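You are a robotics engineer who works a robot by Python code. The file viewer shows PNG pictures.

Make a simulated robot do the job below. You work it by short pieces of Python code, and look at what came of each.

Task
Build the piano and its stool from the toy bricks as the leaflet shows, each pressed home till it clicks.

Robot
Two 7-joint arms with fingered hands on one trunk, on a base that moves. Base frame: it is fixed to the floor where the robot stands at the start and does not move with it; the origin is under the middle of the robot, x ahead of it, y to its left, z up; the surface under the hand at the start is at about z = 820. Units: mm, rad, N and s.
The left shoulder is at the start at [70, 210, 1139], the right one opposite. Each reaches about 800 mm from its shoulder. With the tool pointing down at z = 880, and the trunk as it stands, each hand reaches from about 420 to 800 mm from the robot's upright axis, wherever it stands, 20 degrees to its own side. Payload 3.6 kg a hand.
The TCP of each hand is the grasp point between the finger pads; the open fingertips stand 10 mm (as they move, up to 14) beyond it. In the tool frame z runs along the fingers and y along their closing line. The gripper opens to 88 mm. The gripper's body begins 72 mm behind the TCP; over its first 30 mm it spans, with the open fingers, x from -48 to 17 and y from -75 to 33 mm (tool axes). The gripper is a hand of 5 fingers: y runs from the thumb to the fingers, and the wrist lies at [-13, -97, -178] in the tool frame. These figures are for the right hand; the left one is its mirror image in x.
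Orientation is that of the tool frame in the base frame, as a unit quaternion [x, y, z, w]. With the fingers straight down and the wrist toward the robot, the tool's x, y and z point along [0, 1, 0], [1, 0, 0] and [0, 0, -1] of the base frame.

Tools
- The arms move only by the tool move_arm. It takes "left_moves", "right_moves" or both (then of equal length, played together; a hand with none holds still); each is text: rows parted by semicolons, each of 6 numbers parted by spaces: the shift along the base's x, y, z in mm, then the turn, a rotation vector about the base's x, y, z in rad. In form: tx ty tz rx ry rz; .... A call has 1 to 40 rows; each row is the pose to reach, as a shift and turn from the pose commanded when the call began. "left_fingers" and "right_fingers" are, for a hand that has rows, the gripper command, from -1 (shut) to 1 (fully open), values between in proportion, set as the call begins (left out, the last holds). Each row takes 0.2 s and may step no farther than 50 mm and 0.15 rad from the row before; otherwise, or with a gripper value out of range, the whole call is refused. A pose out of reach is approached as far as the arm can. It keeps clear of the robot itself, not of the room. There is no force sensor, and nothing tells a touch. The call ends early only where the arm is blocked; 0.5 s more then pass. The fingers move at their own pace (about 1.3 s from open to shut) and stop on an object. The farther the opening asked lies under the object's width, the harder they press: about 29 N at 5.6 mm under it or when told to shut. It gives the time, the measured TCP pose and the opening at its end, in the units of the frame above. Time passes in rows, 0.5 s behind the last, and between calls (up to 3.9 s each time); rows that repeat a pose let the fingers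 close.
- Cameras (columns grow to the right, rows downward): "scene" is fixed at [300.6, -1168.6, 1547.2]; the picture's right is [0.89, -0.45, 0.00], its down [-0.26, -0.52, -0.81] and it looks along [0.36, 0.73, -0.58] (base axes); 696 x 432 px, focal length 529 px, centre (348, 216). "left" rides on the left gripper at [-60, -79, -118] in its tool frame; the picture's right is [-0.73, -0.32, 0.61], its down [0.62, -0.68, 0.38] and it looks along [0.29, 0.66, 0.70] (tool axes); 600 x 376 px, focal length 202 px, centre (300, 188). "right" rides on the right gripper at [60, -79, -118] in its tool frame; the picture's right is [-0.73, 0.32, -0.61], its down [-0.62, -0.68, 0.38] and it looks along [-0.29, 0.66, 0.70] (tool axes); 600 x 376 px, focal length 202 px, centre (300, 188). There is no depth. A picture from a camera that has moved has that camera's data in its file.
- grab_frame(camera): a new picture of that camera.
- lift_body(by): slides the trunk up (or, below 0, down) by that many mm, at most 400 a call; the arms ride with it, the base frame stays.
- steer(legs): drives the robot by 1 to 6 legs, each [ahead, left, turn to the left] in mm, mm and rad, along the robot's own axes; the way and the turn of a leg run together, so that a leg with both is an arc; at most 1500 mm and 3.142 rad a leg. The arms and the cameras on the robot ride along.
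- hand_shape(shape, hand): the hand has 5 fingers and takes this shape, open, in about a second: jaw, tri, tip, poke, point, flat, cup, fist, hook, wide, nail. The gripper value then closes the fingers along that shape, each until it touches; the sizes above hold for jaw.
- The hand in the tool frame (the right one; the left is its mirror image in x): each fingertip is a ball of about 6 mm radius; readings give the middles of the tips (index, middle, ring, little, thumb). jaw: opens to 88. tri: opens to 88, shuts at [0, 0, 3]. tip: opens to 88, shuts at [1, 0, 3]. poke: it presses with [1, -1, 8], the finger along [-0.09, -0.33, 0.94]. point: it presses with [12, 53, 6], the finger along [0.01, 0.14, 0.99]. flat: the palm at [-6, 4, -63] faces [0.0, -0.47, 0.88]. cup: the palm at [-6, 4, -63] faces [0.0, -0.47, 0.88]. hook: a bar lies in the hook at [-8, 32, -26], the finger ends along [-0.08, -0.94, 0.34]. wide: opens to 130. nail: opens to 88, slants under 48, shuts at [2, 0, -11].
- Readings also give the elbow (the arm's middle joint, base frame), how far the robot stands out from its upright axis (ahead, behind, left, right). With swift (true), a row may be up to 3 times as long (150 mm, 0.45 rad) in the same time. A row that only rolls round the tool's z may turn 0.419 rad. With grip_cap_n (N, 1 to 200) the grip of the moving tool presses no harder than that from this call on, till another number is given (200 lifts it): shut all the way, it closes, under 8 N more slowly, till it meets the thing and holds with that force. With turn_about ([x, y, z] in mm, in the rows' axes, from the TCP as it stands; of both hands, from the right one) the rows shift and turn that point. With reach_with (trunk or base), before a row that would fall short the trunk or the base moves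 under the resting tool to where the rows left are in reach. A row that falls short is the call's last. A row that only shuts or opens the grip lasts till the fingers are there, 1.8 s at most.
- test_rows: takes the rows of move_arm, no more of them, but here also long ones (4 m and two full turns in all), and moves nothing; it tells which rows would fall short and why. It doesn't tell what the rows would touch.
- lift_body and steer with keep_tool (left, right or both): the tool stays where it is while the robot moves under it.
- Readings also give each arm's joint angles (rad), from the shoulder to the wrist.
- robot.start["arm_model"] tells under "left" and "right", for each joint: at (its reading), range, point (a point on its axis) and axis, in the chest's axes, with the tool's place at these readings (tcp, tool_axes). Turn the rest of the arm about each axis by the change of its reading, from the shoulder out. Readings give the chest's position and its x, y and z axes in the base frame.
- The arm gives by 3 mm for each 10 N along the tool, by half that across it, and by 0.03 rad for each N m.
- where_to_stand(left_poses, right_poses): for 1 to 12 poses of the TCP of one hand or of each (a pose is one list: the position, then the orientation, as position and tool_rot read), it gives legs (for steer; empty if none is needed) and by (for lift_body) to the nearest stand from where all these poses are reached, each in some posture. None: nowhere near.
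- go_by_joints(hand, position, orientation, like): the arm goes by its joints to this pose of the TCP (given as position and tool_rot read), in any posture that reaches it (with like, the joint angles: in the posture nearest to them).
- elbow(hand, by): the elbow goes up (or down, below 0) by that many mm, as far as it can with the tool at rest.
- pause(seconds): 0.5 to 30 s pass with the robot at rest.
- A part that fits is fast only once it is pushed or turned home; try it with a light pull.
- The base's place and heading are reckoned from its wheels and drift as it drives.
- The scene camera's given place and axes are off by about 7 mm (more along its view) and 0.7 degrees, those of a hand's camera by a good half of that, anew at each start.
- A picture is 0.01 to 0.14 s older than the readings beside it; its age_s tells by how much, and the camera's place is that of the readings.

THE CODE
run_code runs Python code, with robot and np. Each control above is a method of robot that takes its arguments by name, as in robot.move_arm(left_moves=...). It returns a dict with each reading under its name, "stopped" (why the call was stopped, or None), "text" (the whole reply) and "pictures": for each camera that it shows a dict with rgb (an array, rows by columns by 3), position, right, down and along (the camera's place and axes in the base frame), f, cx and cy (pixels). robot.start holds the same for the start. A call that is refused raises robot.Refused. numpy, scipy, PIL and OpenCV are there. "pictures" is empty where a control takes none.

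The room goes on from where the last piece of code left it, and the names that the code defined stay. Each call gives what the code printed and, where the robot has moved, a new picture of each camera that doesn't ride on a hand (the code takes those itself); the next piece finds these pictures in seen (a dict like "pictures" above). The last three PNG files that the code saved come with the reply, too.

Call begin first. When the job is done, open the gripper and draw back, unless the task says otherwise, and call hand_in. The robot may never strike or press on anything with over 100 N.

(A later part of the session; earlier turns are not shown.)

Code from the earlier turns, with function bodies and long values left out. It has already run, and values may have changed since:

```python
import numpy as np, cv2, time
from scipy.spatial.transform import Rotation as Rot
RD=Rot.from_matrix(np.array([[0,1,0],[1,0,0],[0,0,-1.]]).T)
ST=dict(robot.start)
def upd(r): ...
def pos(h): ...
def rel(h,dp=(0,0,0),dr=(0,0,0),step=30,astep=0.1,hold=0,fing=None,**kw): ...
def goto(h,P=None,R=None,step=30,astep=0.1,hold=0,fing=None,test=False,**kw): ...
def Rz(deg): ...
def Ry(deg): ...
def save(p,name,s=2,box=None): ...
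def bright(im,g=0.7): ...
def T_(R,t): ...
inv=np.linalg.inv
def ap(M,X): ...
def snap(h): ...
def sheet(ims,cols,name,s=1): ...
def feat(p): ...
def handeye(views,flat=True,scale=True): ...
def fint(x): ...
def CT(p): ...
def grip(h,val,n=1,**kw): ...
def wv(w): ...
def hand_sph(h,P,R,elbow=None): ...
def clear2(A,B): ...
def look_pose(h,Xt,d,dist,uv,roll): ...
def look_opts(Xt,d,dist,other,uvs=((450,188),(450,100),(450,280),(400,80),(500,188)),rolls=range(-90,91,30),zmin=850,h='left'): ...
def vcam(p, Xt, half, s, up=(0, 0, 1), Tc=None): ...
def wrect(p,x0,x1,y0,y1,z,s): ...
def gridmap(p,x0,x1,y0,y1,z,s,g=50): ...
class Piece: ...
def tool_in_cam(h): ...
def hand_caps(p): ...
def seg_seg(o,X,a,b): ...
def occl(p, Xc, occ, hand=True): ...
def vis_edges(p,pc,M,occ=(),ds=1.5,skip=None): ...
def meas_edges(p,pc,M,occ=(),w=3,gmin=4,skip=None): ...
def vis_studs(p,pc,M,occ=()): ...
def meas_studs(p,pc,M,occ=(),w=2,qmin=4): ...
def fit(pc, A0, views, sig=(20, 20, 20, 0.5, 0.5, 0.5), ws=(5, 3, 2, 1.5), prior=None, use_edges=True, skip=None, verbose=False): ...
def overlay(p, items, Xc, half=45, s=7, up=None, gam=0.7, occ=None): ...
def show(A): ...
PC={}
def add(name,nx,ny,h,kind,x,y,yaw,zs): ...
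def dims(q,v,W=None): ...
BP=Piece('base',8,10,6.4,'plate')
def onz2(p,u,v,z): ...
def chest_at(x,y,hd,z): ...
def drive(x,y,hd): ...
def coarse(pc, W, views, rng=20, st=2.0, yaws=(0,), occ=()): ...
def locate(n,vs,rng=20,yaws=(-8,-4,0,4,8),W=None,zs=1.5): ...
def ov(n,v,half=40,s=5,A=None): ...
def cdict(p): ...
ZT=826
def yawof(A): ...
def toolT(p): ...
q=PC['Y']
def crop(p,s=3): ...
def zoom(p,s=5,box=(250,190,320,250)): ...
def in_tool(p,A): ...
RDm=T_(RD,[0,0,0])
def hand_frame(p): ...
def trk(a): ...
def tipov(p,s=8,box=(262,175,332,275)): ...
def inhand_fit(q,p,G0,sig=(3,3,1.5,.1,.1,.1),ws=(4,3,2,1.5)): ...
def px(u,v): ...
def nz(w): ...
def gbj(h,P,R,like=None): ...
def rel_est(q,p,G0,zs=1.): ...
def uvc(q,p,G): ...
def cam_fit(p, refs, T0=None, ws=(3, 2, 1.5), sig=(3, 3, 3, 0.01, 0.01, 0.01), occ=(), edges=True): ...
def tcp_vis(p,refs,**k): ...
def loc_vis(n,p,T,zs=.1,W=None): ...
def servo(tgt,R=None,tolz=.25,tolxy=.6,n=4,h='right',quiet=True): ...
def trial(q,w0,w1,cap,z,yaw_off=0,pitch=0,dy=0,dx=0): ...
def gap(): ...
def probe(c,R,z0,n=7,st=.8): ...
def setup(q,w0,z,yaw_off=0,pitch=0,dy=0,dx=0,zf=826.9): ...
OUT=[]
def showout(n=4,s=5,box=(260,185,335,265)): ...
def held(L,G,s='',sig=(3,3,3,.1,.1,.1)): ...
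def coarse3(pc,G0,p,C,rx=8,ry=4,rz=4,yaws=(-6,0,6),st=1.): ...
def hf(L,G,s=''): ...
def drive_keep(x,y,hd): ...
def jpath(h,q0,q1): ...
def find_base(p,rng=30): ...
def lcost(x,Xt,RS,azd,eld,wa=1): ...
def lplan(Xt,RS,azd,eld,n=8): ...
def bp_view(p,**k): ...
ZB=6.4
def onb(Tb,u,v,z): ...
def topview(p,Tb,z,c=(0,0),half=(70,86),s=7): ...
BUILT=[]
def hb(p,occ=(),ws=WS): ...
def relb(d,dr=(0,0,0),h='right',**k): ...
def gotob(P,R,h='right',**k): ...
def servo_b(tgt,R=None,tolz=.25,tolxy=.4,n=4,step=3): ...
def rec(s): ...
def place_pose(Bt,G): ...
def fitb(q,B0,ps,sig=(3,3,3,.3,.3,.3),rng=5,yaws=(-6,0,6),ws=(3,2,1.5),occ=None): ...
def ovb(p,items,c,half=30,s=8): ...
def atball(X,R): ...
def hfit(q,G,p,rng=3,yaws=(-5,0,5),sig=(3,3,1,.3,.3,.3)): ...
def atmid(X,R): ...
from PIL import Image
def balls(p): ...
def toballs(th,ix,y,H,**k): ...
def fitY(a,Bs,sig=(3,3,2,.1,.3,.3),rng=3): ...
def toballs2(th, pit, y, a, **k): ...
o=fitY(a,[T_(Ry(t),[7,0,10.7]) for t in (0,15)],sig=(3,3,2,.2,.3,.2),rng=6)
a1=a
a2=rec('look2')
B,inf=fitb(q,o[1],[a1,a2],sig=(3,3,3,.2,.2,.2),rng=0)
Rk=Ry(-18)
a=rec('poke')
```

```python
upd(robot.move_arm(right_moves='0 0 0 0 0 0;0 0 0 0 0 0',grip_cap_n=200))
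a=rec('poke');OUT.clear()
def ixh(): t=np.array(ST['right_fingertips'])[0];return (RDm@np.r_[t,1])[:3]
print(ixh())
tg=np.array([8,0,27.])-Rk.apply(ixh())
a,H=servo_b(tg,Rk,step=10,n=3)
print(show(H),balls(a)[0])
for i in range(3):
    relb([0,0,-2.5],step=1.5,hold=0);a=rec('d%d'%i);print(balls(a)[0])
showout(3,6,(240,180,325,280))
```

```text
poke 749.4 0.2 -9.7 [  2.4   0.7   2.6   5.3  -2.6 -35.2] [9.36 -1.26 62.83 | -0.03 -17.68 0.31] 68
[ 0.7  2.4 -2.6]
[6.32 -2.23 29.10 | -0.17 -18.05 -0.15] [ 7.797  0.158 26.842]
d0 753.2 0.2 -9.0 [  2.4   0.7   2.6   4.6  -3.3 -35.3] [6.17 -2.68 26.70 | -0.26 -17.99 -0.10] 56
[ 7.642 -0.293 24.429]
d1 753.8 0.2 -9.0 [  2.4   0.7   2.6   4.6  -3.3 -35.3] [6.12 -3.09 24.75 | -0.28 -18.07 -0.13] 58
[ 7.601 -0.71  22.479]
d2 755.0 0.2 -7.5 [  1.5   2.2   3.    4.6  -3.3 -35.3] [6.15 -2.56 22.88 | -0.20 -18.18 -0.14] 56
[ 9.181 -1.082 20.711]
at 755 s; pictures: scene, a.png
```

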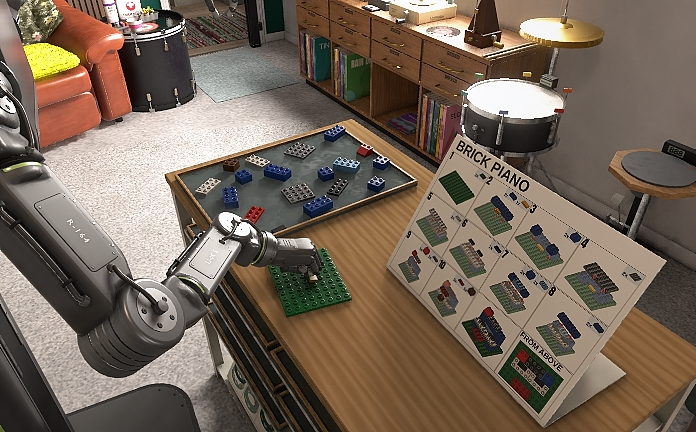

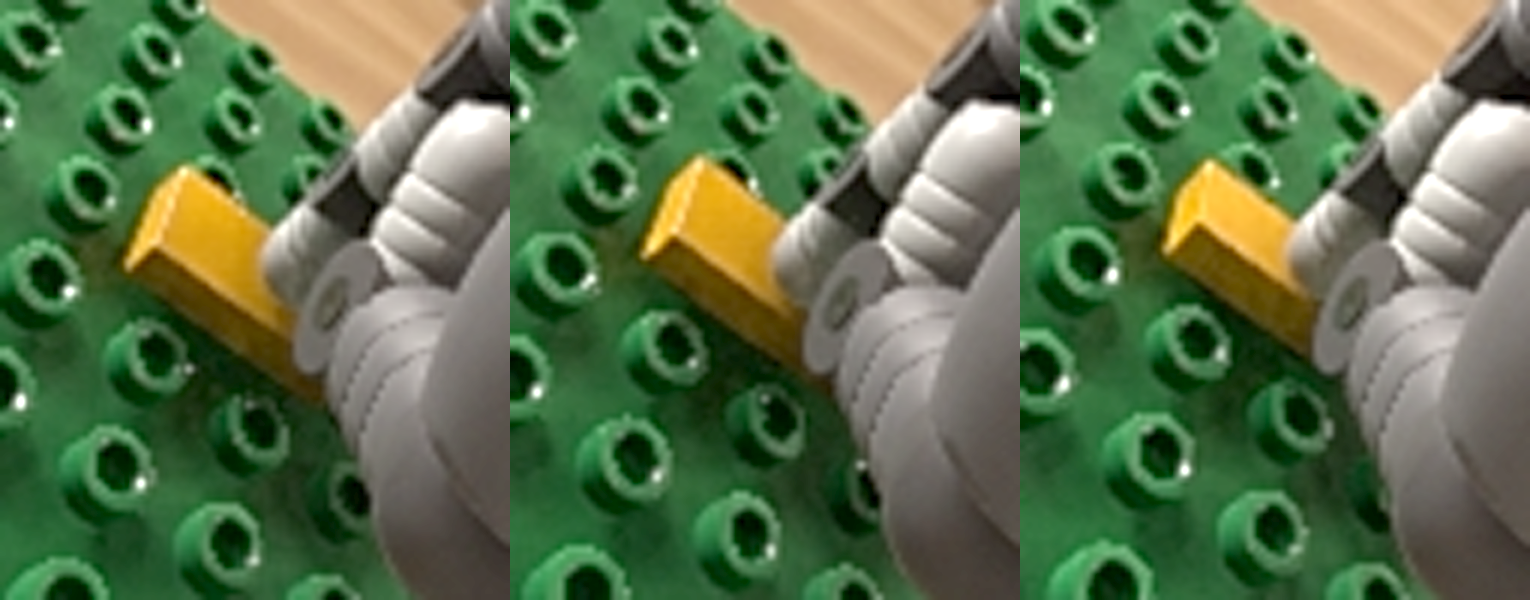

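```python
def seat(q,a,Bt,z0):
    # height only (x,y,yaw held by the studs)
    B0=Bt.copy();B0[2,3]=z0
    B,inf=fitb(q,B0,[a],sig=(.15,.15,3,.04,.04,.005),rng=0,ws=(4,3,2,1.5));return B,inf
BtY=T_(Rz(0),[8,0,ZB])
B,inf=seat(q,a,BtY,8);print(show(B),inf['inl'])
for i in range(4):
    r=relb([0,0,-1.5],step=1.5,hold=0);a=rec('d%d'%i);B,inf=seat(q,a,BtY,B[2,3]);print('   ',balls(a)[0],show(B),inf['inl'],r['stopped'])
showout(4,4,(240,180,325,280))
```

```text
[7.98 -0.12 9.13 | -1.97 10.83 -0.12] 0.88
d0 755.7 0.2 -8.8 [  2.1   0.9   2.8   4.6  -3.3 -35.3] [5.89 -2.26 22.08 | -0.23 -18.20 -0.16] 57
    [ 7.632 -0.178 19.692] [7.97 -0.14 7.48 | -1.62 4.04 0.03] 0.79 None
d1 756.4 0.2 -9.5 [  1.9   0.2   2.1   4.6  -3.3 -35.3] [5.85 -2.08 21.13 | -0.19 -18.23 -0.13] 57
    [ 6.701 -0.188 19.192] [7.97 -0.12 6.59 | -0.74 -0.10 0.03] 0.87 None
d2 757.1 0.2 -10.4 [  2.3  -0.7   2.4   4.2  -3.3 -33.2] [6.63 -2.24 20.72 | -0.18 -18.33 -0.16] 57
    [ 6.724  0.056 18.216] [7.98 -0.11 6.36 | 0.56 0.12 0.07] 0.79 None
d3 757.6 0.2 -10.4 [  2.3  -0.7   2.4   4.2  -3.3 -33.2] [6.62 -2.23 20.69 | -0.16 -18.36 -0.18] 56
    [ 6.722  0.065 18.185] [7.96 -0.15 6.39 | 1.19 0.03 0.15] 0.85 None
at 758 s; pictures: scene, a.png
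```

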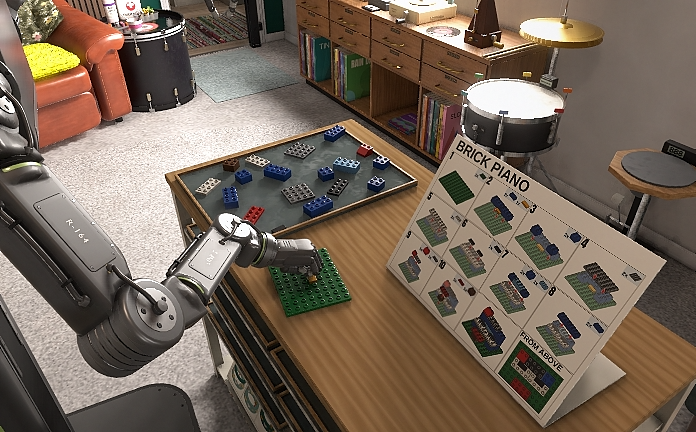

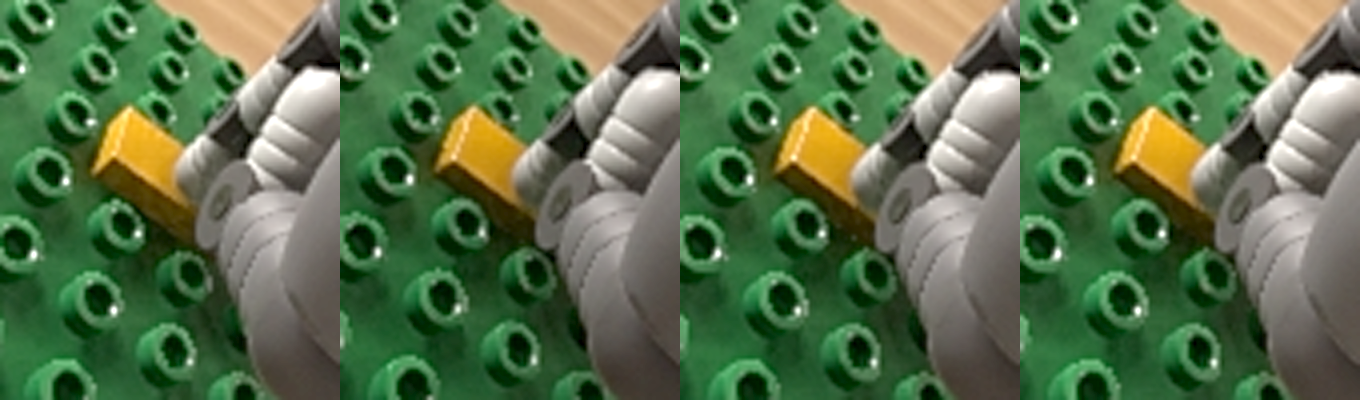

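```python
relb([0,0,-2],step=1,hold=1);a=rec('more');print(balls(a)[0])
relb([0,0,12],step=3);relb([10,-8,18],step=10)
a=rec('off');OUT.clear()
B,inf=fitb(q,BtY,[a],sig=(.15,.15,3,.1,.1,.01),rng=0);print(show(B),inf['inl'])
q.B=BtY.copy();BUILT.append(q)
sheet([ovb(a,[(q,q.B,(255,0,255))],B[:3,3],28,9)],1,'a.png')
for n,pc in PC.items(): print(n,pc.nx,pc.ny,pc.h,pc.kind,show(pc.W))
```

```text
more 758.2 0.2 -11.3 [  2.3  -0.7   2.4   4.7  -2.4 -35.4] [5.94 -2.09 20.78 | -0.14 -18.55 -0.16] 58
[ 6.048  0.201 18.273]
off 760.8 0.2 -12.1 [  2.7  -2.    2.5   5.5  -2.9 -33.9] [16.47 -10.66 43.35 | -0.30 -18.02 -0.11] 65
[7.94 -0.10 6.59 | -0.12 -0.15 -0.02] 0.92
B1 2 4 19.2 brick [524.00 -107.33 828.00 | -0.06 0.52 -10.76]
B2 2 4 19.2 brick [668.43 -49.56 828.00 | 0.00 0.00 36.00]
B3 2 4 19.2 brick [696.44 -235.58 828.00 | -0.29 0.29 -75.93]
B4 2 4 19.2 brick [892.54 61.79 826.48 | 0.27 -0.18 -58.93]
b1 2 2 19.2 brick [583.20 -30.19 828.00 | 0.00 0.00 13.00]
b2 2 2 19.2 brick [772.27 -112.96 828.00 | 0.13 -0.20 2.06]
b3 2 2 19.2 brick [930.90 -126.08 828.00 | 0.00 0.00 20.00]
b4 2 2 19.2 brick [865.04 -213.24 828.00 | 0.00 0.00 25.00]
LB 2 4 19.2 brick [835.98 -113.08 825.90 | -0.48 -0.23 40.06]
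BR 2 2 19.2 brick [571.58 40.51 828.00 | 0.00 0.00 45.00]
G1 4 4 6.4 plate [678.07 -154.27 828.00 | -0.29 -0.49 1.23]
G2 4 4 6.4 plate [767.32 27.64 827.24 | -0.05 -0.03 34.96]
W1 2 4 6.4 plate [642.56 38.46 828.00 | 0.00 0.00 28.00]
W2 2 4 6.4 plate [493.83 -24.42 828.00 | 0.00 0.00 -50.00]
K 2 4 6.4 plate [777.07 -174.17 828.00 | 0.12 0.04 -48.58]
RP 2 4 6.4 plate [550.41 -192.64 828.00 | 0.37 0.29 -42.14]
Y 1 2 6.4 tile [570.61 -569.69 818.21 | 5.41 0.09 -40.52]
T1 1 2 6.4 tile [589.10 -270.11 828.00 | 0.00 0.00 -75.00]
T2 1 2 6.4 tile [530.75 -268.10 828.00 | 0.00 0.00 42.00]
SL 2 2 19.2 slope [919.46 -65.75 823.70 | -0.03 -0.00 18.22]
at 761 s; pictures: scene, a.png
```

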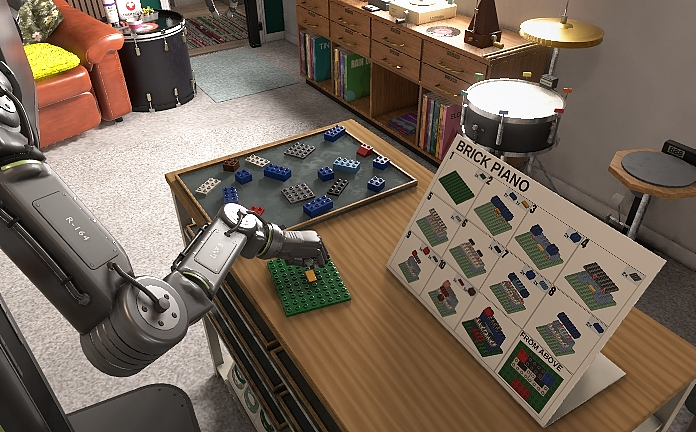

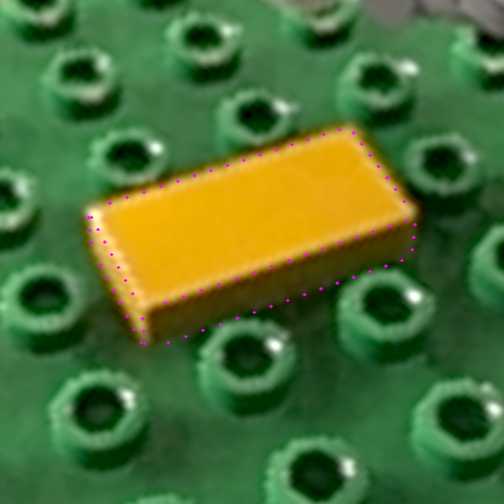

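```python
print(ST['right_elbow'],ST['right_joint angles'])
def shape(s,h='right'):
    if ST[h+'_shape']!=s: upd(robot.hand_shape(shape=s,hand=h))
def big(p,n='b.png'): Image.fromarray(cv2.resize(p['rgb'],None,fx=2,fy=2,interpolation=cv2.INTER_CUBIC)).save(n)
def loc(n,p,rng=15,yaws=(-8,-4,0,4,8)):
    A=locate(n,[p],rng,yaws,zs=2.5);return A
def above(n,yaw,dz=45,w=46,sh='tri',dx=0):
    q=PC[n];P=q.W[:3,3]+Rz(yaw).apply([dx,0,0]);P[2]=ZT+q.h+dz
    zc=max(pos('right')[2],905)
    if pos('right')[2]<900: goto('right',np.r_[pos('right')[:2],zc],step=25)
    shape(sh)
    goto('right',np.r_[P[:2],zc],Rz(yaw)*RD,step=40,astep=.14,fing=wv(w))
    goto('right',P,Rz(yaw)*RD,step=25,hold=1)
    return snap('right')
print(goto('right',[524,-107,890],Rz(-11)*RD,test=True))
a=above('B1',-11)
print(ST['right_elbow'],ST['right_joint angles'])
A=loc('B1',a);save(ov('B1',a,50,6),'a.png') if False else sheet([ov('B1',a,50,6)],1,'a.png');big(a)
```

```text
[272.9, -670.9, 1075.6] [0.456, 0.759, -1.134, 1.861, -0.241, -1.093, 1.44]
every row is in reach
right fingertips at the last pose, as now bent (base frame): [[522.0, -105.0, 887.0], [519.0, -113.0, 928.0], [514.0, -127.0, 935.0], [511.0, -136.0, 941.0], [522.0, -102.0, 923.0]]
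[429.6, -368.0, 1193.1] [1.295, -0.281, -2.023, 1.318, 0.764, -1.415, 2.072]
B1 [523.44 -106.84 825.72 | 0.11 -0.02 -10.55] sc 0.72 174 6 0.92 [0.168 0.105 0.35 ]
at 768 s; pictures: scene, a.png, b.png
```

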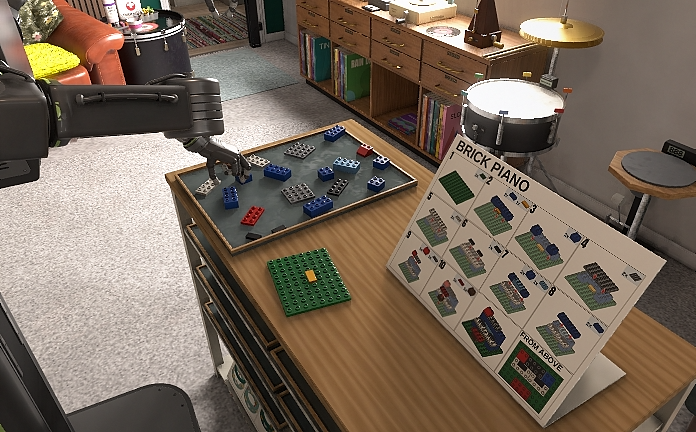

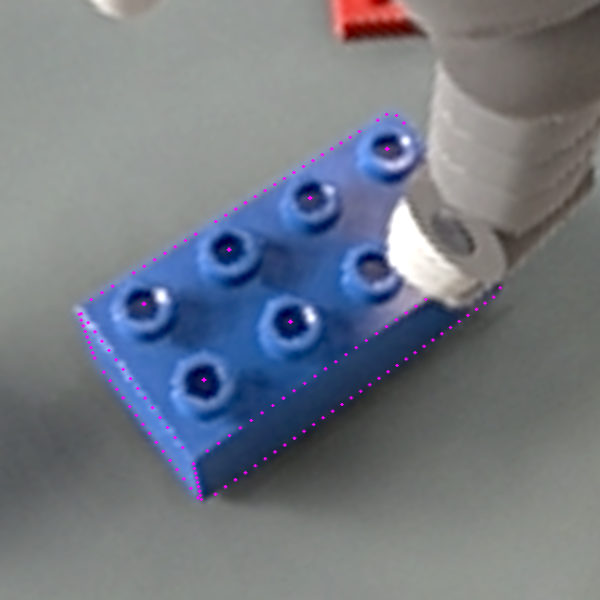

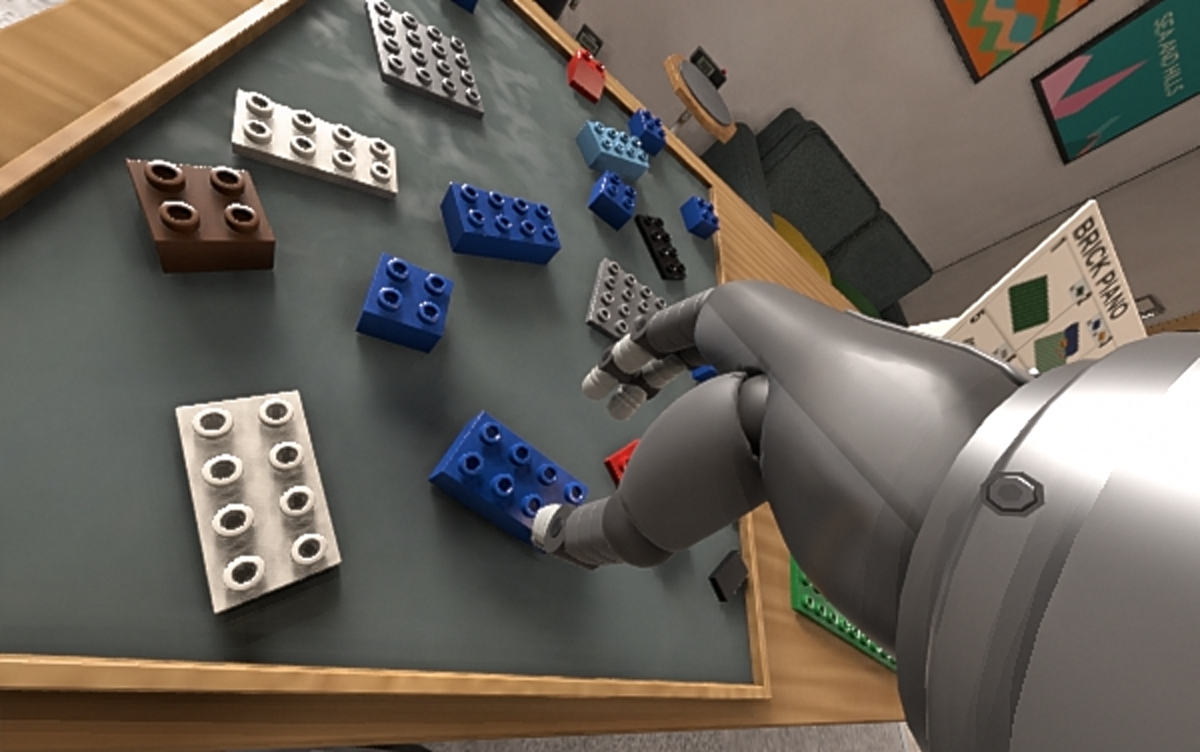

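```python
def hand_in_piece(n,p,rng=4,flip=None):
    A=locate(n,[p],rng,(-2,0,2),zs=2.5);return inv(A)@hand_frame(p),A
def descend(n,off,yaw_off=0,R=None,n_it=2,pre=10):
    # off: wanted hand origin in the piece frame
    q=PC[n];R=Rz(yaw_off) if R is None else R
    for k,dz in enumerate([pre]+[0]*n_it):
        p=snap('right');Hp,A=hand_in_piece(n,p)
        d=np.array(off,float)+[0,0,dz]-Hp[:3,3];dr=(R*Rot.from_matrix(Hp[:3,:3]).inv()).as_rotvec()
        Rw=Rz(yawof(A)).as_matrix()
        if k>1 and np.linalg.norm(d)<.7:break
        rel('right',Rw@d,Rw@dr,step=12 if k==0 else 4,hold=1)
    p=snap('right');Hp,A=hand_in_piece(n,p);print('hand in piece',show(Hp));return p,Hp
a,Hp=descend('B1',[0,0,17.5])
G=inv(Hp)
grip('right',-1,3,grip_cap_n=5)
q=PC['B1'];G,a=hf(q,G,'shut');i1=zoom(a,5,(225,170,345,290))
rel('right',[0,0,8],step=4,hold=0);G,a=hf(q,G,'up8');i2=zoom(a,5,(225,170,345,290))
sheet([bright(i1),bright(i2)],2,'a.png')
```

```text
B1 [523.35 -106.77 825.94 | 0.06 -0.01 -10.54] sc 0.72 172 6 0.93 [0.164 0.102 0.337]
B1 [522.80 -107.07 825.22 | 0.15 0.04 -10.39] sc 0.76 136 6 0.85 [0.198 0.099 0.297]
B1 [522.09 -106.41 825.89 | 0.15 -0.04 -10.35] sc 0.72 126 5 0.85 [0.237 0.106 0.351]
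B1 [523.46 -107.45 825.48 | 0.18 -0.01 -10.40] sc 0.71 130 5 0.83 [0.23  0.102 0.34 ]
hand in piece [0.58 -0.71 17.47 | 0.19 -0.06 0.04]
shut 772.6 17.0 21.0 [-4.91 1.57 -18.22 | 0.99 1.02 3.14] 5 0.89 [ 13.2  14.3 -20.8] [4.2 4.3 2.3]
up8 773.5 16.4 19.0 [-4.19 1.15 -19.39 | 0.67 1.88 3.08] 5 0.93 [ 11.2  14.3 -20.8] [4.4 4.3 2.3]
at 773 s; pictures: scene, a.png
```

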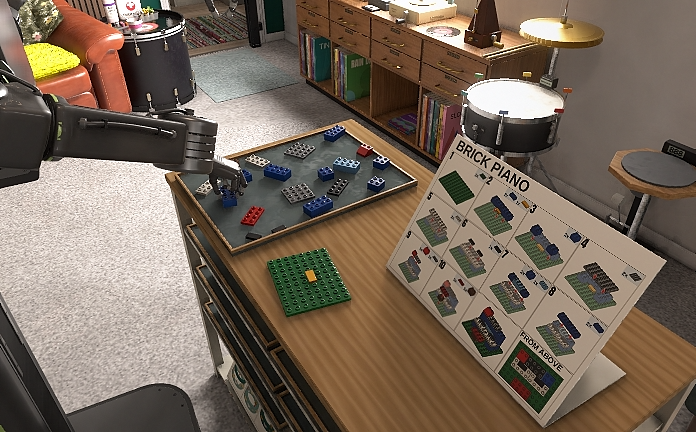

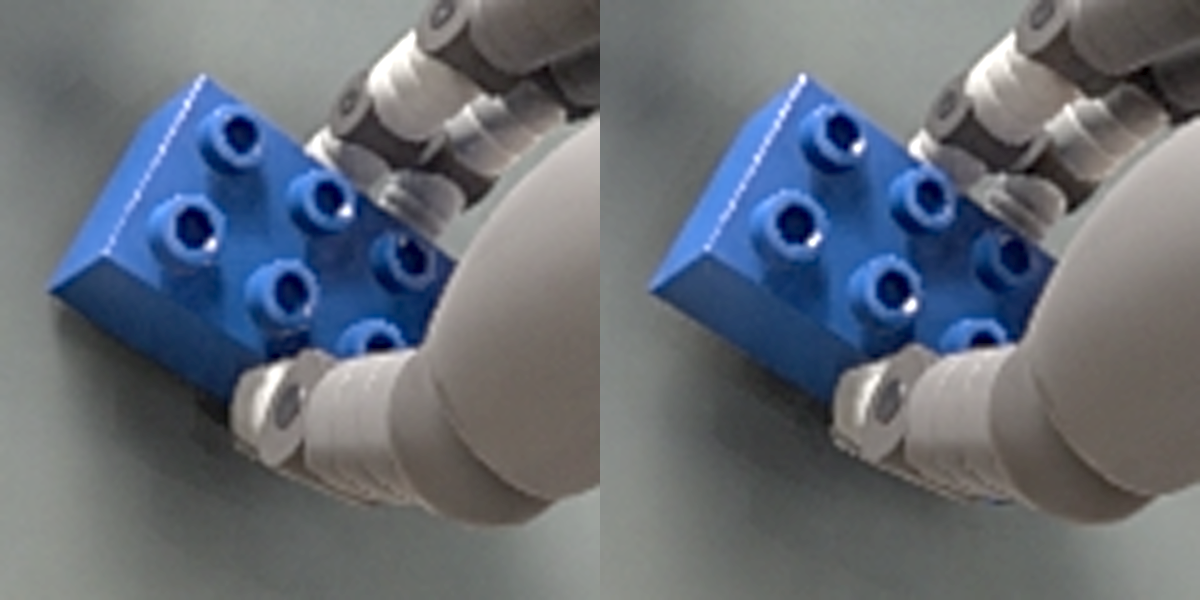

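```python
def cell(r0,r1,c0,c1,z,yaw=0): return T_(Rz(yaw),[(3.5-(r0+r1)/2)*16,(4.5-(c0+c1)/2)*16,z])
def carry(Bt,G,dz=22,zc=905):
    Bh=Bt.copy();Bh[2,3]+=dz;P,R=place_pose(Bh,G);Pw=ap(BP.W,P);zc=max(zc,Pw[2])
    goto('right',np.r_[pos('right')[:2],zc],step=15)
    goto('right',np.r_[Pw[:2],zc],Rot.from_matrix(BP.W[:3,:3])*R*RD,step=35,astep=.12)
    goto('right',Pw,step=15,hold=1)
def measure(q,G,rng=3,sig=(3,3,3,.2,.2,.2)):
    p=snap('right');G,inf=hfit(q,G,p,rng=rng,yaws=(-3,0,3),sig=sig)
    C=inv(CT(p))@hand_frame(p);H=hb(p,occ=[(q,C@G)]);B=H@G
    print('t %.1f gap %.1f G'%(ST['clock'],gap()),show(G),inf['ns'],inf['inl'],' B',show(B),p['inf']);return p,G,H,B
Bt=cell(1,2,1,4,ZB)
carry(Bt,G)
a,G,H,B=measure(q,G)
sheet([ovb(a,[(q,B,(255,0,255))],B[:3,3],60,5)],1,'a.png');big(a)
```

```text
t 778.5 gap 21.5 G [-4.94 0.80 -18.42 | 0.49 3.31 3.59] 5 0.9  B [33.38 31.43 28.84 | -0.04 1.71 0.65] {'ns': 45, 'inl': 0.98}
at 779 s; pictures: scene, a.png, b.png
```

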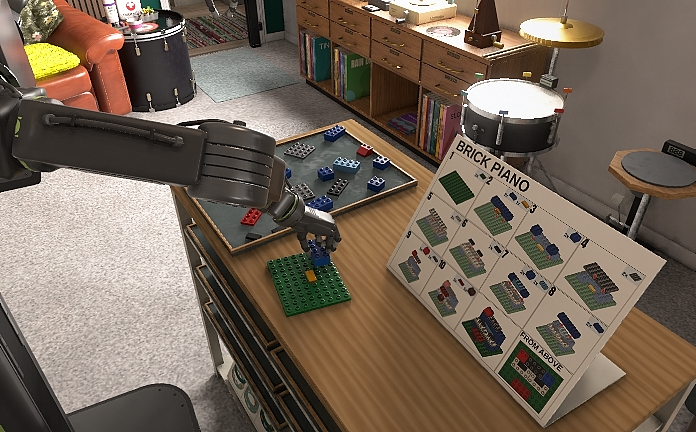

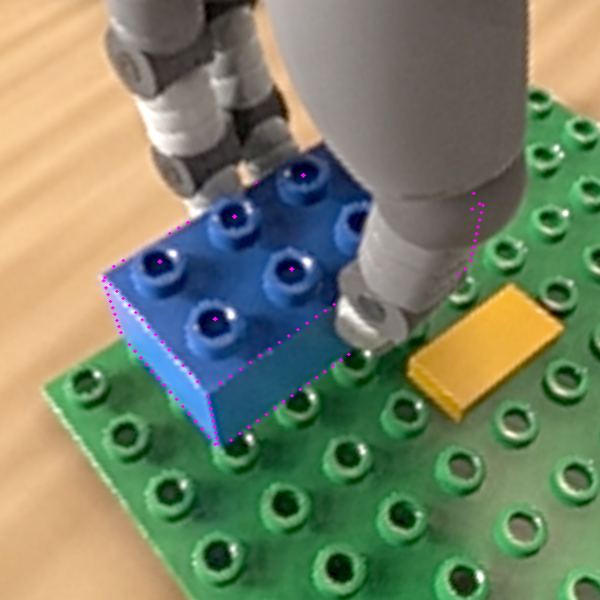

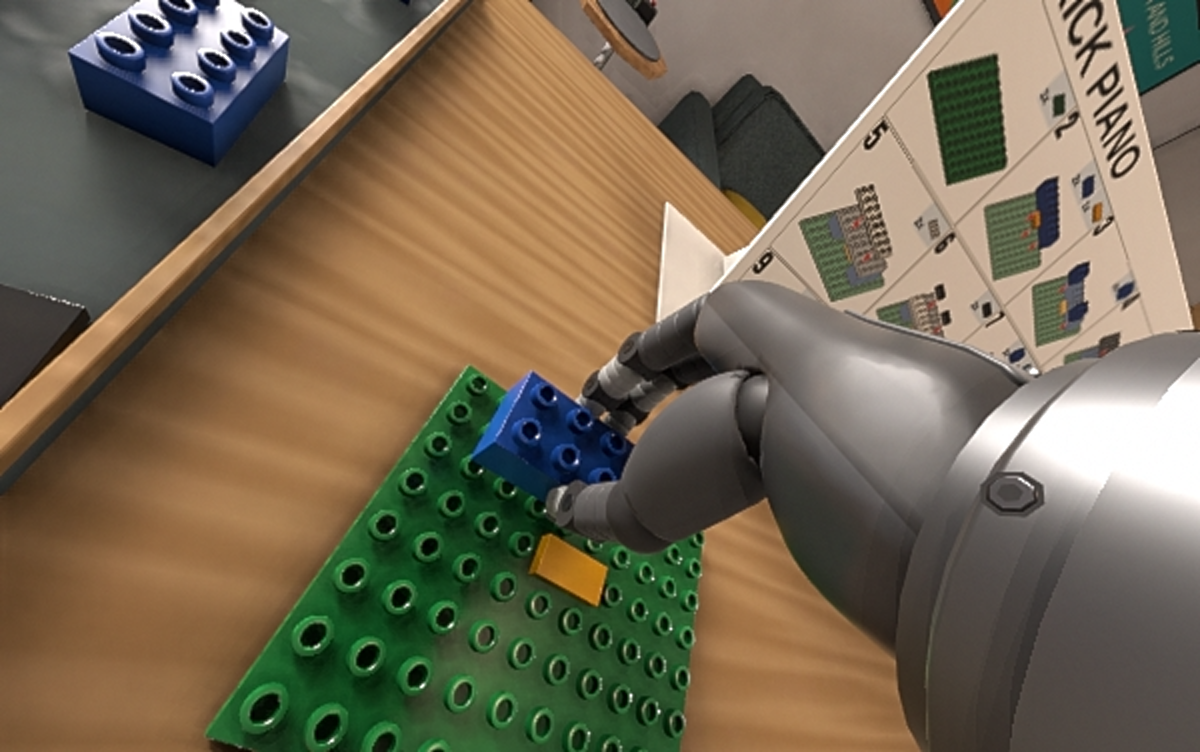

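```python
def servo_piece(q,G,Bt,dz,n=4,tol=.35,tolz=.5,tolr=.012,step=4,off=(0,0),first=None,tilt=True):
    for i in range(n+1):
        p,G,H,B=measure(q,G,rng=0 if i else 2) if (i or first is None) else first
        Bh=Bt.copy();Bh[:3,3]+=[off[0],off[1],dz];e=Bh[:3,3]-B[:3,3];er=Rot.from_matrix(Bh[:3,:3]@B[:3,:3].T).as_rotvec()
        if not tilt:er[:2]=0
        if (np.hypot(e[0],e[1])<tol and abs(e[2])<tolz and abs(er[2])<tolr and np.hypot(er[0],er[1])<2.5*tolr) or i==n:break
        Rr=Rot.from_rotvec(er);d=Bh[:3,3]+Rr.apply(H[:3,3]-B[:3,3])-H[:3,3]
        relb(d,er,step=step,hold=1)
    return p,G,H,B
a,G,H,B=servo_piece(q,G,Bt,7.5,first=(a,G,H,B))
a,G,H,B=servo_piece(q,G,Bt,4.8,first=(a,G,H,B),n=3,step=2)
sheet([ovb(a,[(q,B,(255,0,255))],B[:3,3],50,6)],1,'a.png')
```

```text
t 779.8 gap 21.5 G [-5.17 0.87 -17.86 | 0.34 3.20 3.58] 5 0.93  B [32.65 32.71 13.87 | -0.25 -0.01 -0.01] {'ns': 42, 'inl': 0.94}
t 780.3 gap 21.5 G [-5.14 0.86 -17.97 | 0.41 3.17 3.56] 5 0.91  B [32.23 32.14 13.07 | -0.19 -0.10 -0.00] {'ns': 42, 'inl': 0.95}
t 780.7 gap 21.5 G [-5.11 0.87 -17.98 | 0.45 3.19 3.55] 5 0.92  B [32.01 32.13 14.22 | 0.25 -0.15 -0.02] {'ns': 43, 'inl': 0.98}
t 781.8 gap 21.5 G [-4.97 0.80 -18.18 | 0.33 3.08 3.60] 5 0.94  B [31.87 32.01 11.77 | -0.30 -0.02 0.06] {'ns': 42, 'inl': 0.96}
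t 782.3 gap 21.5 G [-5.11 0.83 -18.01 | 0.32 3.26 3.57] 5 0.91  B [31.74 32.06 11.47 | 0.11 0.05 0.03] {'ns': 41, 'inl': 0.96}
at 782 s; pictures: scene, a.png
```

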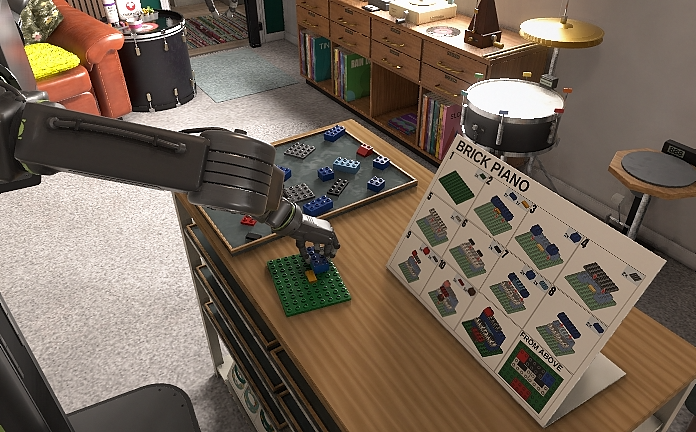

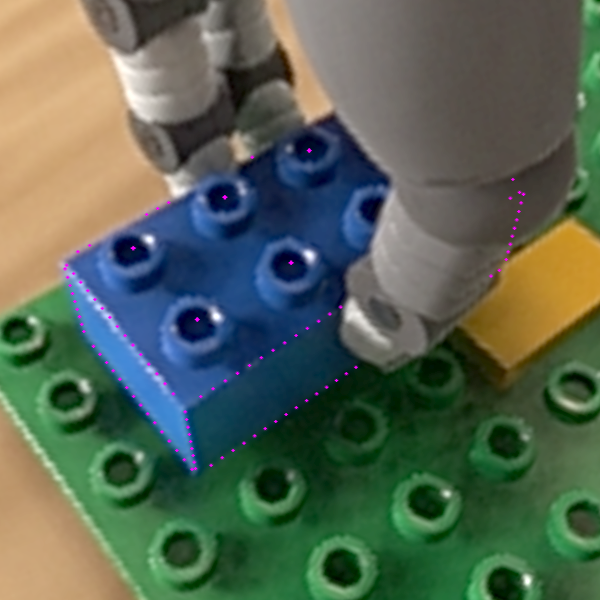

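```python
for i in range(4):
    relb([.15 if i==0 else 0,0,-1.3],step=1.3,hold=0);a,G,H,B=measure(q,G,rng=0);print('   H',show(H))
sheet([ovb(a,[(q,B,(255,0,255))],B[:3,3],50,6)],1,'a.png')
```

```text
t 782.9 gap 21.5 G [-4.66 0.61 -18.71 | -0.03 2.76 3.49] 5 0.93  B [32.82 31.53 9.04 | -0.14 -0.47 -0.06] {'ns': 40, 'inl': 0.95}
   H [36.38 30.67 27.98 | 0.09 -3.23 -3.56]
t 783.4 gap 21.5 G [-4.67 0.75 -18.52 | 0.62 2.94 3.64] 5 0.92  B [32.80 31.52 8.68 | 0.49 -0.37 0.03] {'ns': 40, 'inl': 0.95}
   H [36.34 30.52 27.44 | 0.08 -3.31 -3.61]
t 783.7 gap 21.5 G [-4.82 0.85 -18.09 | 1.43 3.20 3.80] 5 0.96  B [32.71 31.60 8.36 | 1.30 -0.05 0.18] {'ns': 40, 'inl': 0.94}
   H [36.44 30.48 26.70 | 0.08 -3.26 -3.63]
t 784.3 gap 21.5 G [-5.01 0.86 -17.55 | 1.55 3.53 3.70] 5 0.93  B [32.62 31.62 8.38 | 1.44 0.21 0.06] {'ns': 39, 'inl': 0.94}
   H [36.54 30.48 26.19 | 0.11 -3.32 -3.64]
at 784 s; pictures: scene, a.png
```

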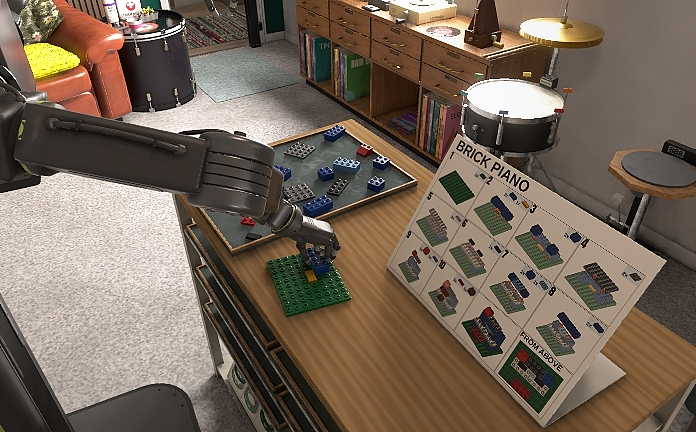

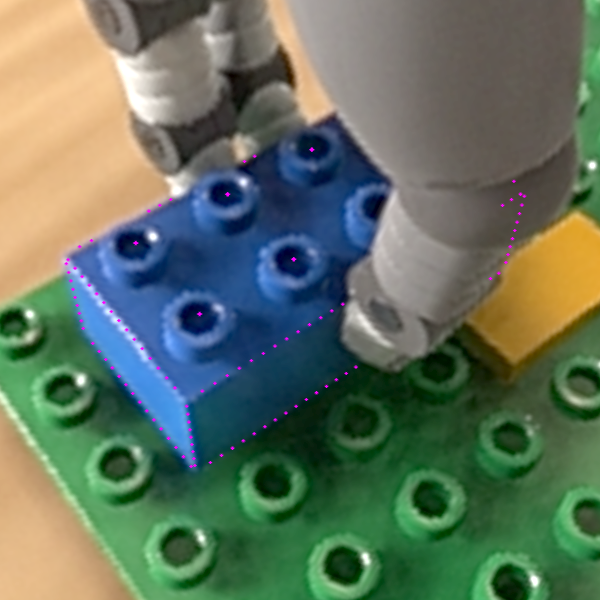

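```python
grip('right',wv(52),2);a,G,H,B=measure(q,G,rng=0);i1=ovb(a,[(q,B,(255,0,255))],B[:3,3],50,6)
relb([0,0,12],step=6);relb([8,-8,25],step=15,hold=1)
a=snap('right');H=hb(a,occ=[(q,inv(CT(a))@BP.W@B)]);B,inf=fitb(q,B,[a],rng=2,yaws=(0,));print(show(B),inf['ns'],inf['inl'])
B2,inf=seat(q,a,Bt,B[2,3]);print(show(B2),inf['ns'],inf['inl'])
sheet([i1,ovb(a,[(q,B,(255,0,255))],B[:3,3],50,6)],2,'a.png')
```

```text
t 785.8 gap 51.4 G [-4.18 0.75 -15.67 | 1.27 3.19 4.07] 5 0.95  B [32.91 31.56 8.34 | 1.12 -0.09 0.42] {'ns': 36, 'inl': 0.96}
[32.39 31.74 8.89 | 0.94 -0.26 0.23] 6 0.95
[32.14 31.88 9.36 | 1.17 -0.08 0.21] 6 0.95
at 788 s; pictures: scene, a.png
```

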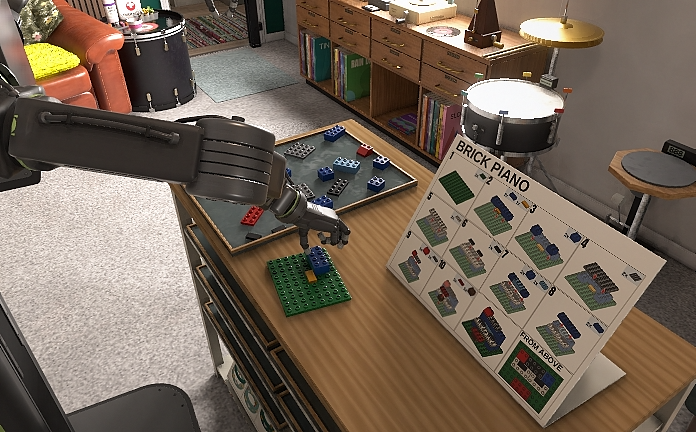

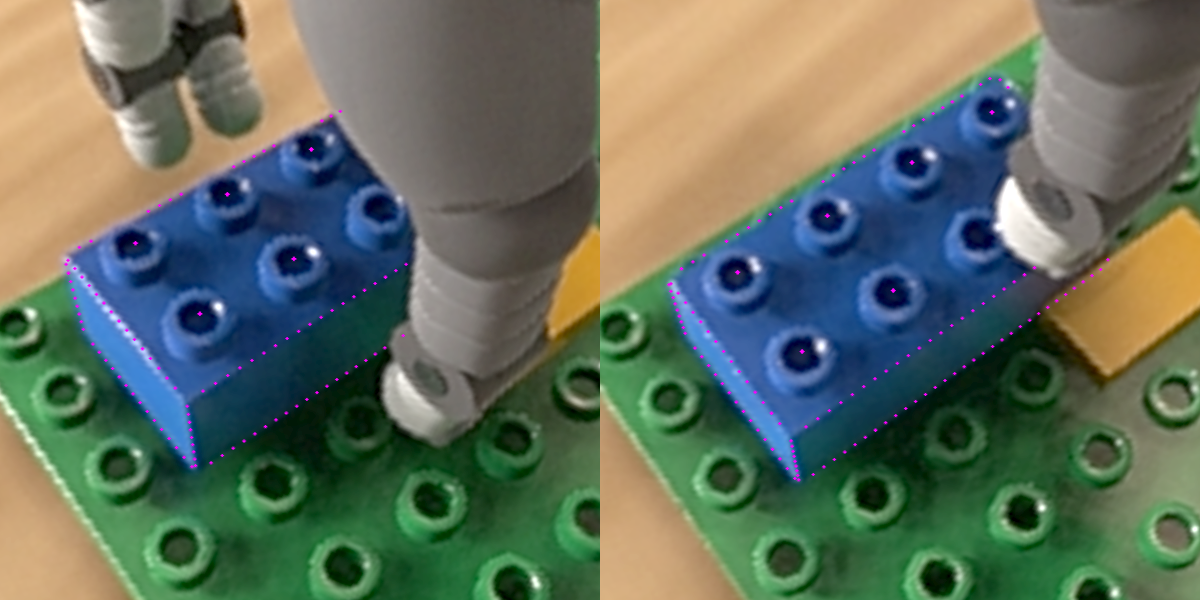

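```python
IXP=np.array([0.,2.2,-2.6])
def hbq(q,B):
    p=snap('right');hb(p,occ=[(q,inv(CT(p))@BP.W@B)] if q not in BUILT else ());return p,p['Hb']
def servo_h(q,B,tgt,R,n=3,tol=.5,step=10):
    for i in range(n+1):
        p,H=hbq(q,B);d=np.array(tgt)-H[:3,3];dr=(R*Rot.from_matrix(H[:3,:3]).inv()).as_rotvec()
        if (np.linalg.norm(d)<tol*1.5 and np.hypot(d[0],d[1])<tol and np.linalg.norm(dr)<.015) or i==n:break
        relb(d,dr,step=step,hold=1)
    return p,H
def to_poke(X,yaw=0,pitch=-18,clear=30):
    R=Rz(yaw)*Ry(pitch)
    gotob(np.array(X)+[0,0,clear]-R.apply(IXP),R,step=20,astep=.14)
    if ST['right_shape']!='poke':
        shape('poke');upd(robot.move_arm(right_moves='0 0 0 0 0 0;0 0 0 0 0 0;0 0 0 0 0 0',grip_cap_n=200))
    return R
def press(q,Bt,B,pt=(0,0),yaw=0,dmax=12,extra=3,stp=2,top=None,pitch=-18,dmin=7):
    top=q.h if top is None else top
    X=ap(Bt,[pt[0],pt[1],0]);X[2]=B[2,3]+top+6.1+(6 if q.kind!='tile' else 3)
    if ST['right_shape']!='poke':R=to_poke(X,yaw,pitch)
    R=Rz(yaw)*Ry(pitch)
    p,H=servo_h(q,B,X-R.apply(IXP),R);z0=H[2,3];cmd=0;home=None
    d0=(5 if q.kind!='tile' else 2);relb([0,0,-d0],step=2.5);cmd=d0
    for i in range(16):
        r=relb([0,0,-stp],step=stp);cmd+=stp
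        p,H=hbq(q,B);B,inf=seat(q,p,Bt,B[2,3]);df=cmd-(z0-H[2,3])
        print('cmd %.1f give %.1f ball'%(cmd,df),balls(p)[0].round(1),show(B),inf['ns'],inf['inl'],r['stopped'] or '')
        if home is None and B[2,3]<Bt[2,3]+.35:home=df
        if df>dmax or r['stopped'] or (home is not None and df>max(home+extra,dmin)):break
    OUT.append(p)
    relb([0,0,cmd+3],step=4)
    return B
B=press(q,Bt,B2)
showout(1,5,(200,150,340,290))
```

```text
cmd 7.0 give 1.5 ball [31.2 32.2 36. ] [31.98 31.88 9.56 | 1.45 0.42 0.14] 3 0.91 
cmd 9.0 give 3.1 ball [31.2 32.4 35. ] [32.04 32.03 9.86 | 1.55 -0.32 0.23] 4 0.87 
cmd 11.0 give 5.2 ball [32.6 32.5 35.2] [32.09 31.94 9.26 | 1.45 1.72 0.23] 3 0.92 
cmd 13.0 give 5.8 ball [33.9 32.7 33.3] [32.02 31.89 8.70 | 0.48 6.91 0.37] 3 0.91 
cmd 15.0 give 7.4 ball [34.2 32.5 33. ] [32.02 31.88 8.55 | 0.84 7.03 0.33] 3 0.92 
cmd 17.0 give 9.5 ball [34.7 32.1 33.5] [32.05 31.87 8.51 | 0.71 6.34 0.38] 4 0.88 
cmd 19.0 give 10.4 ball [30.8 32.8 32.3] [32.05 31.91 6.19 | 1.28 -0.08 0.26] 3 0.92 
cmd 21.0 give 12.2 ball [30.5 33.5 32.1] [31.99 31.90 5.95 | 1.46 0.24 0.24] 3 0.91
at 804 s; pictures: scene, a.png
```

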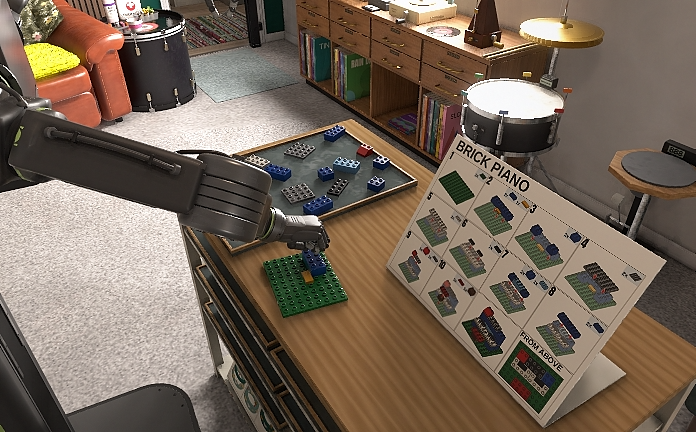

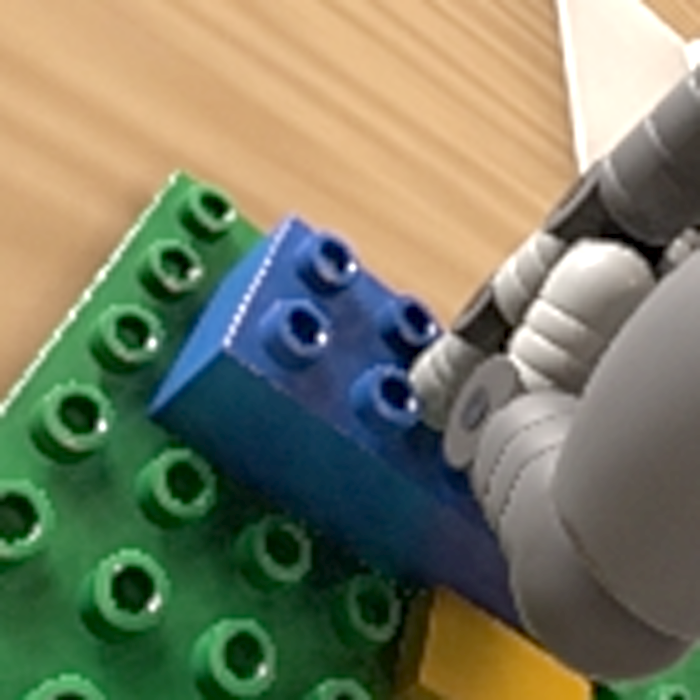

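```python
print(ST['right_fingertips'])
relb([6,-6,22],step=8,hold=1)
a=snap('right')
W0=BP.W.copy();BPW_START=np.array([579.9,-437.5])
def refind(p,rng=20):
    A=find_base(p,rng);BP.W=T_(Rz(yawof(A)),np.r_[A[:2,3],BP.W[2,3]])
refind(a)
H=hb(a,occ=[(q,inv(CT(a))@BP.W@Bt)]);print(show(H),a['inf'])
B,inf=fitb(q,Bt,[a],sig=(.15,.15,3,.1,.1,.005),rng=0);print(show(B),inf['ns'],inf['inl'])
sheet([ovb(a,[(q,Bt,(255,0,255))],Bt[:3,3],50,6)],1,'a.png');big(a)
```

```text
[[2.0, -0.7, 2.0], [-6.9, -3.2, -38.8], [-20.9, -5.7, -45.7], [-30.5, -7.1, -50.7], [4.8, -3.0, -33.9]]
base [572.09 -435.18 819.87 | -0.15 -0.06 -5.56] 0.8876053633913912 42 0.88
[44.07 22.11 68.06 | 0.07 -17.94 -0.75] {'ns': 38, 'inl': 0.97}
[32.07 31.85 6.01 | -0.02 0.42 0.06] 8 0.93
at 805 s; pictures: scene, a.png, b.png
```

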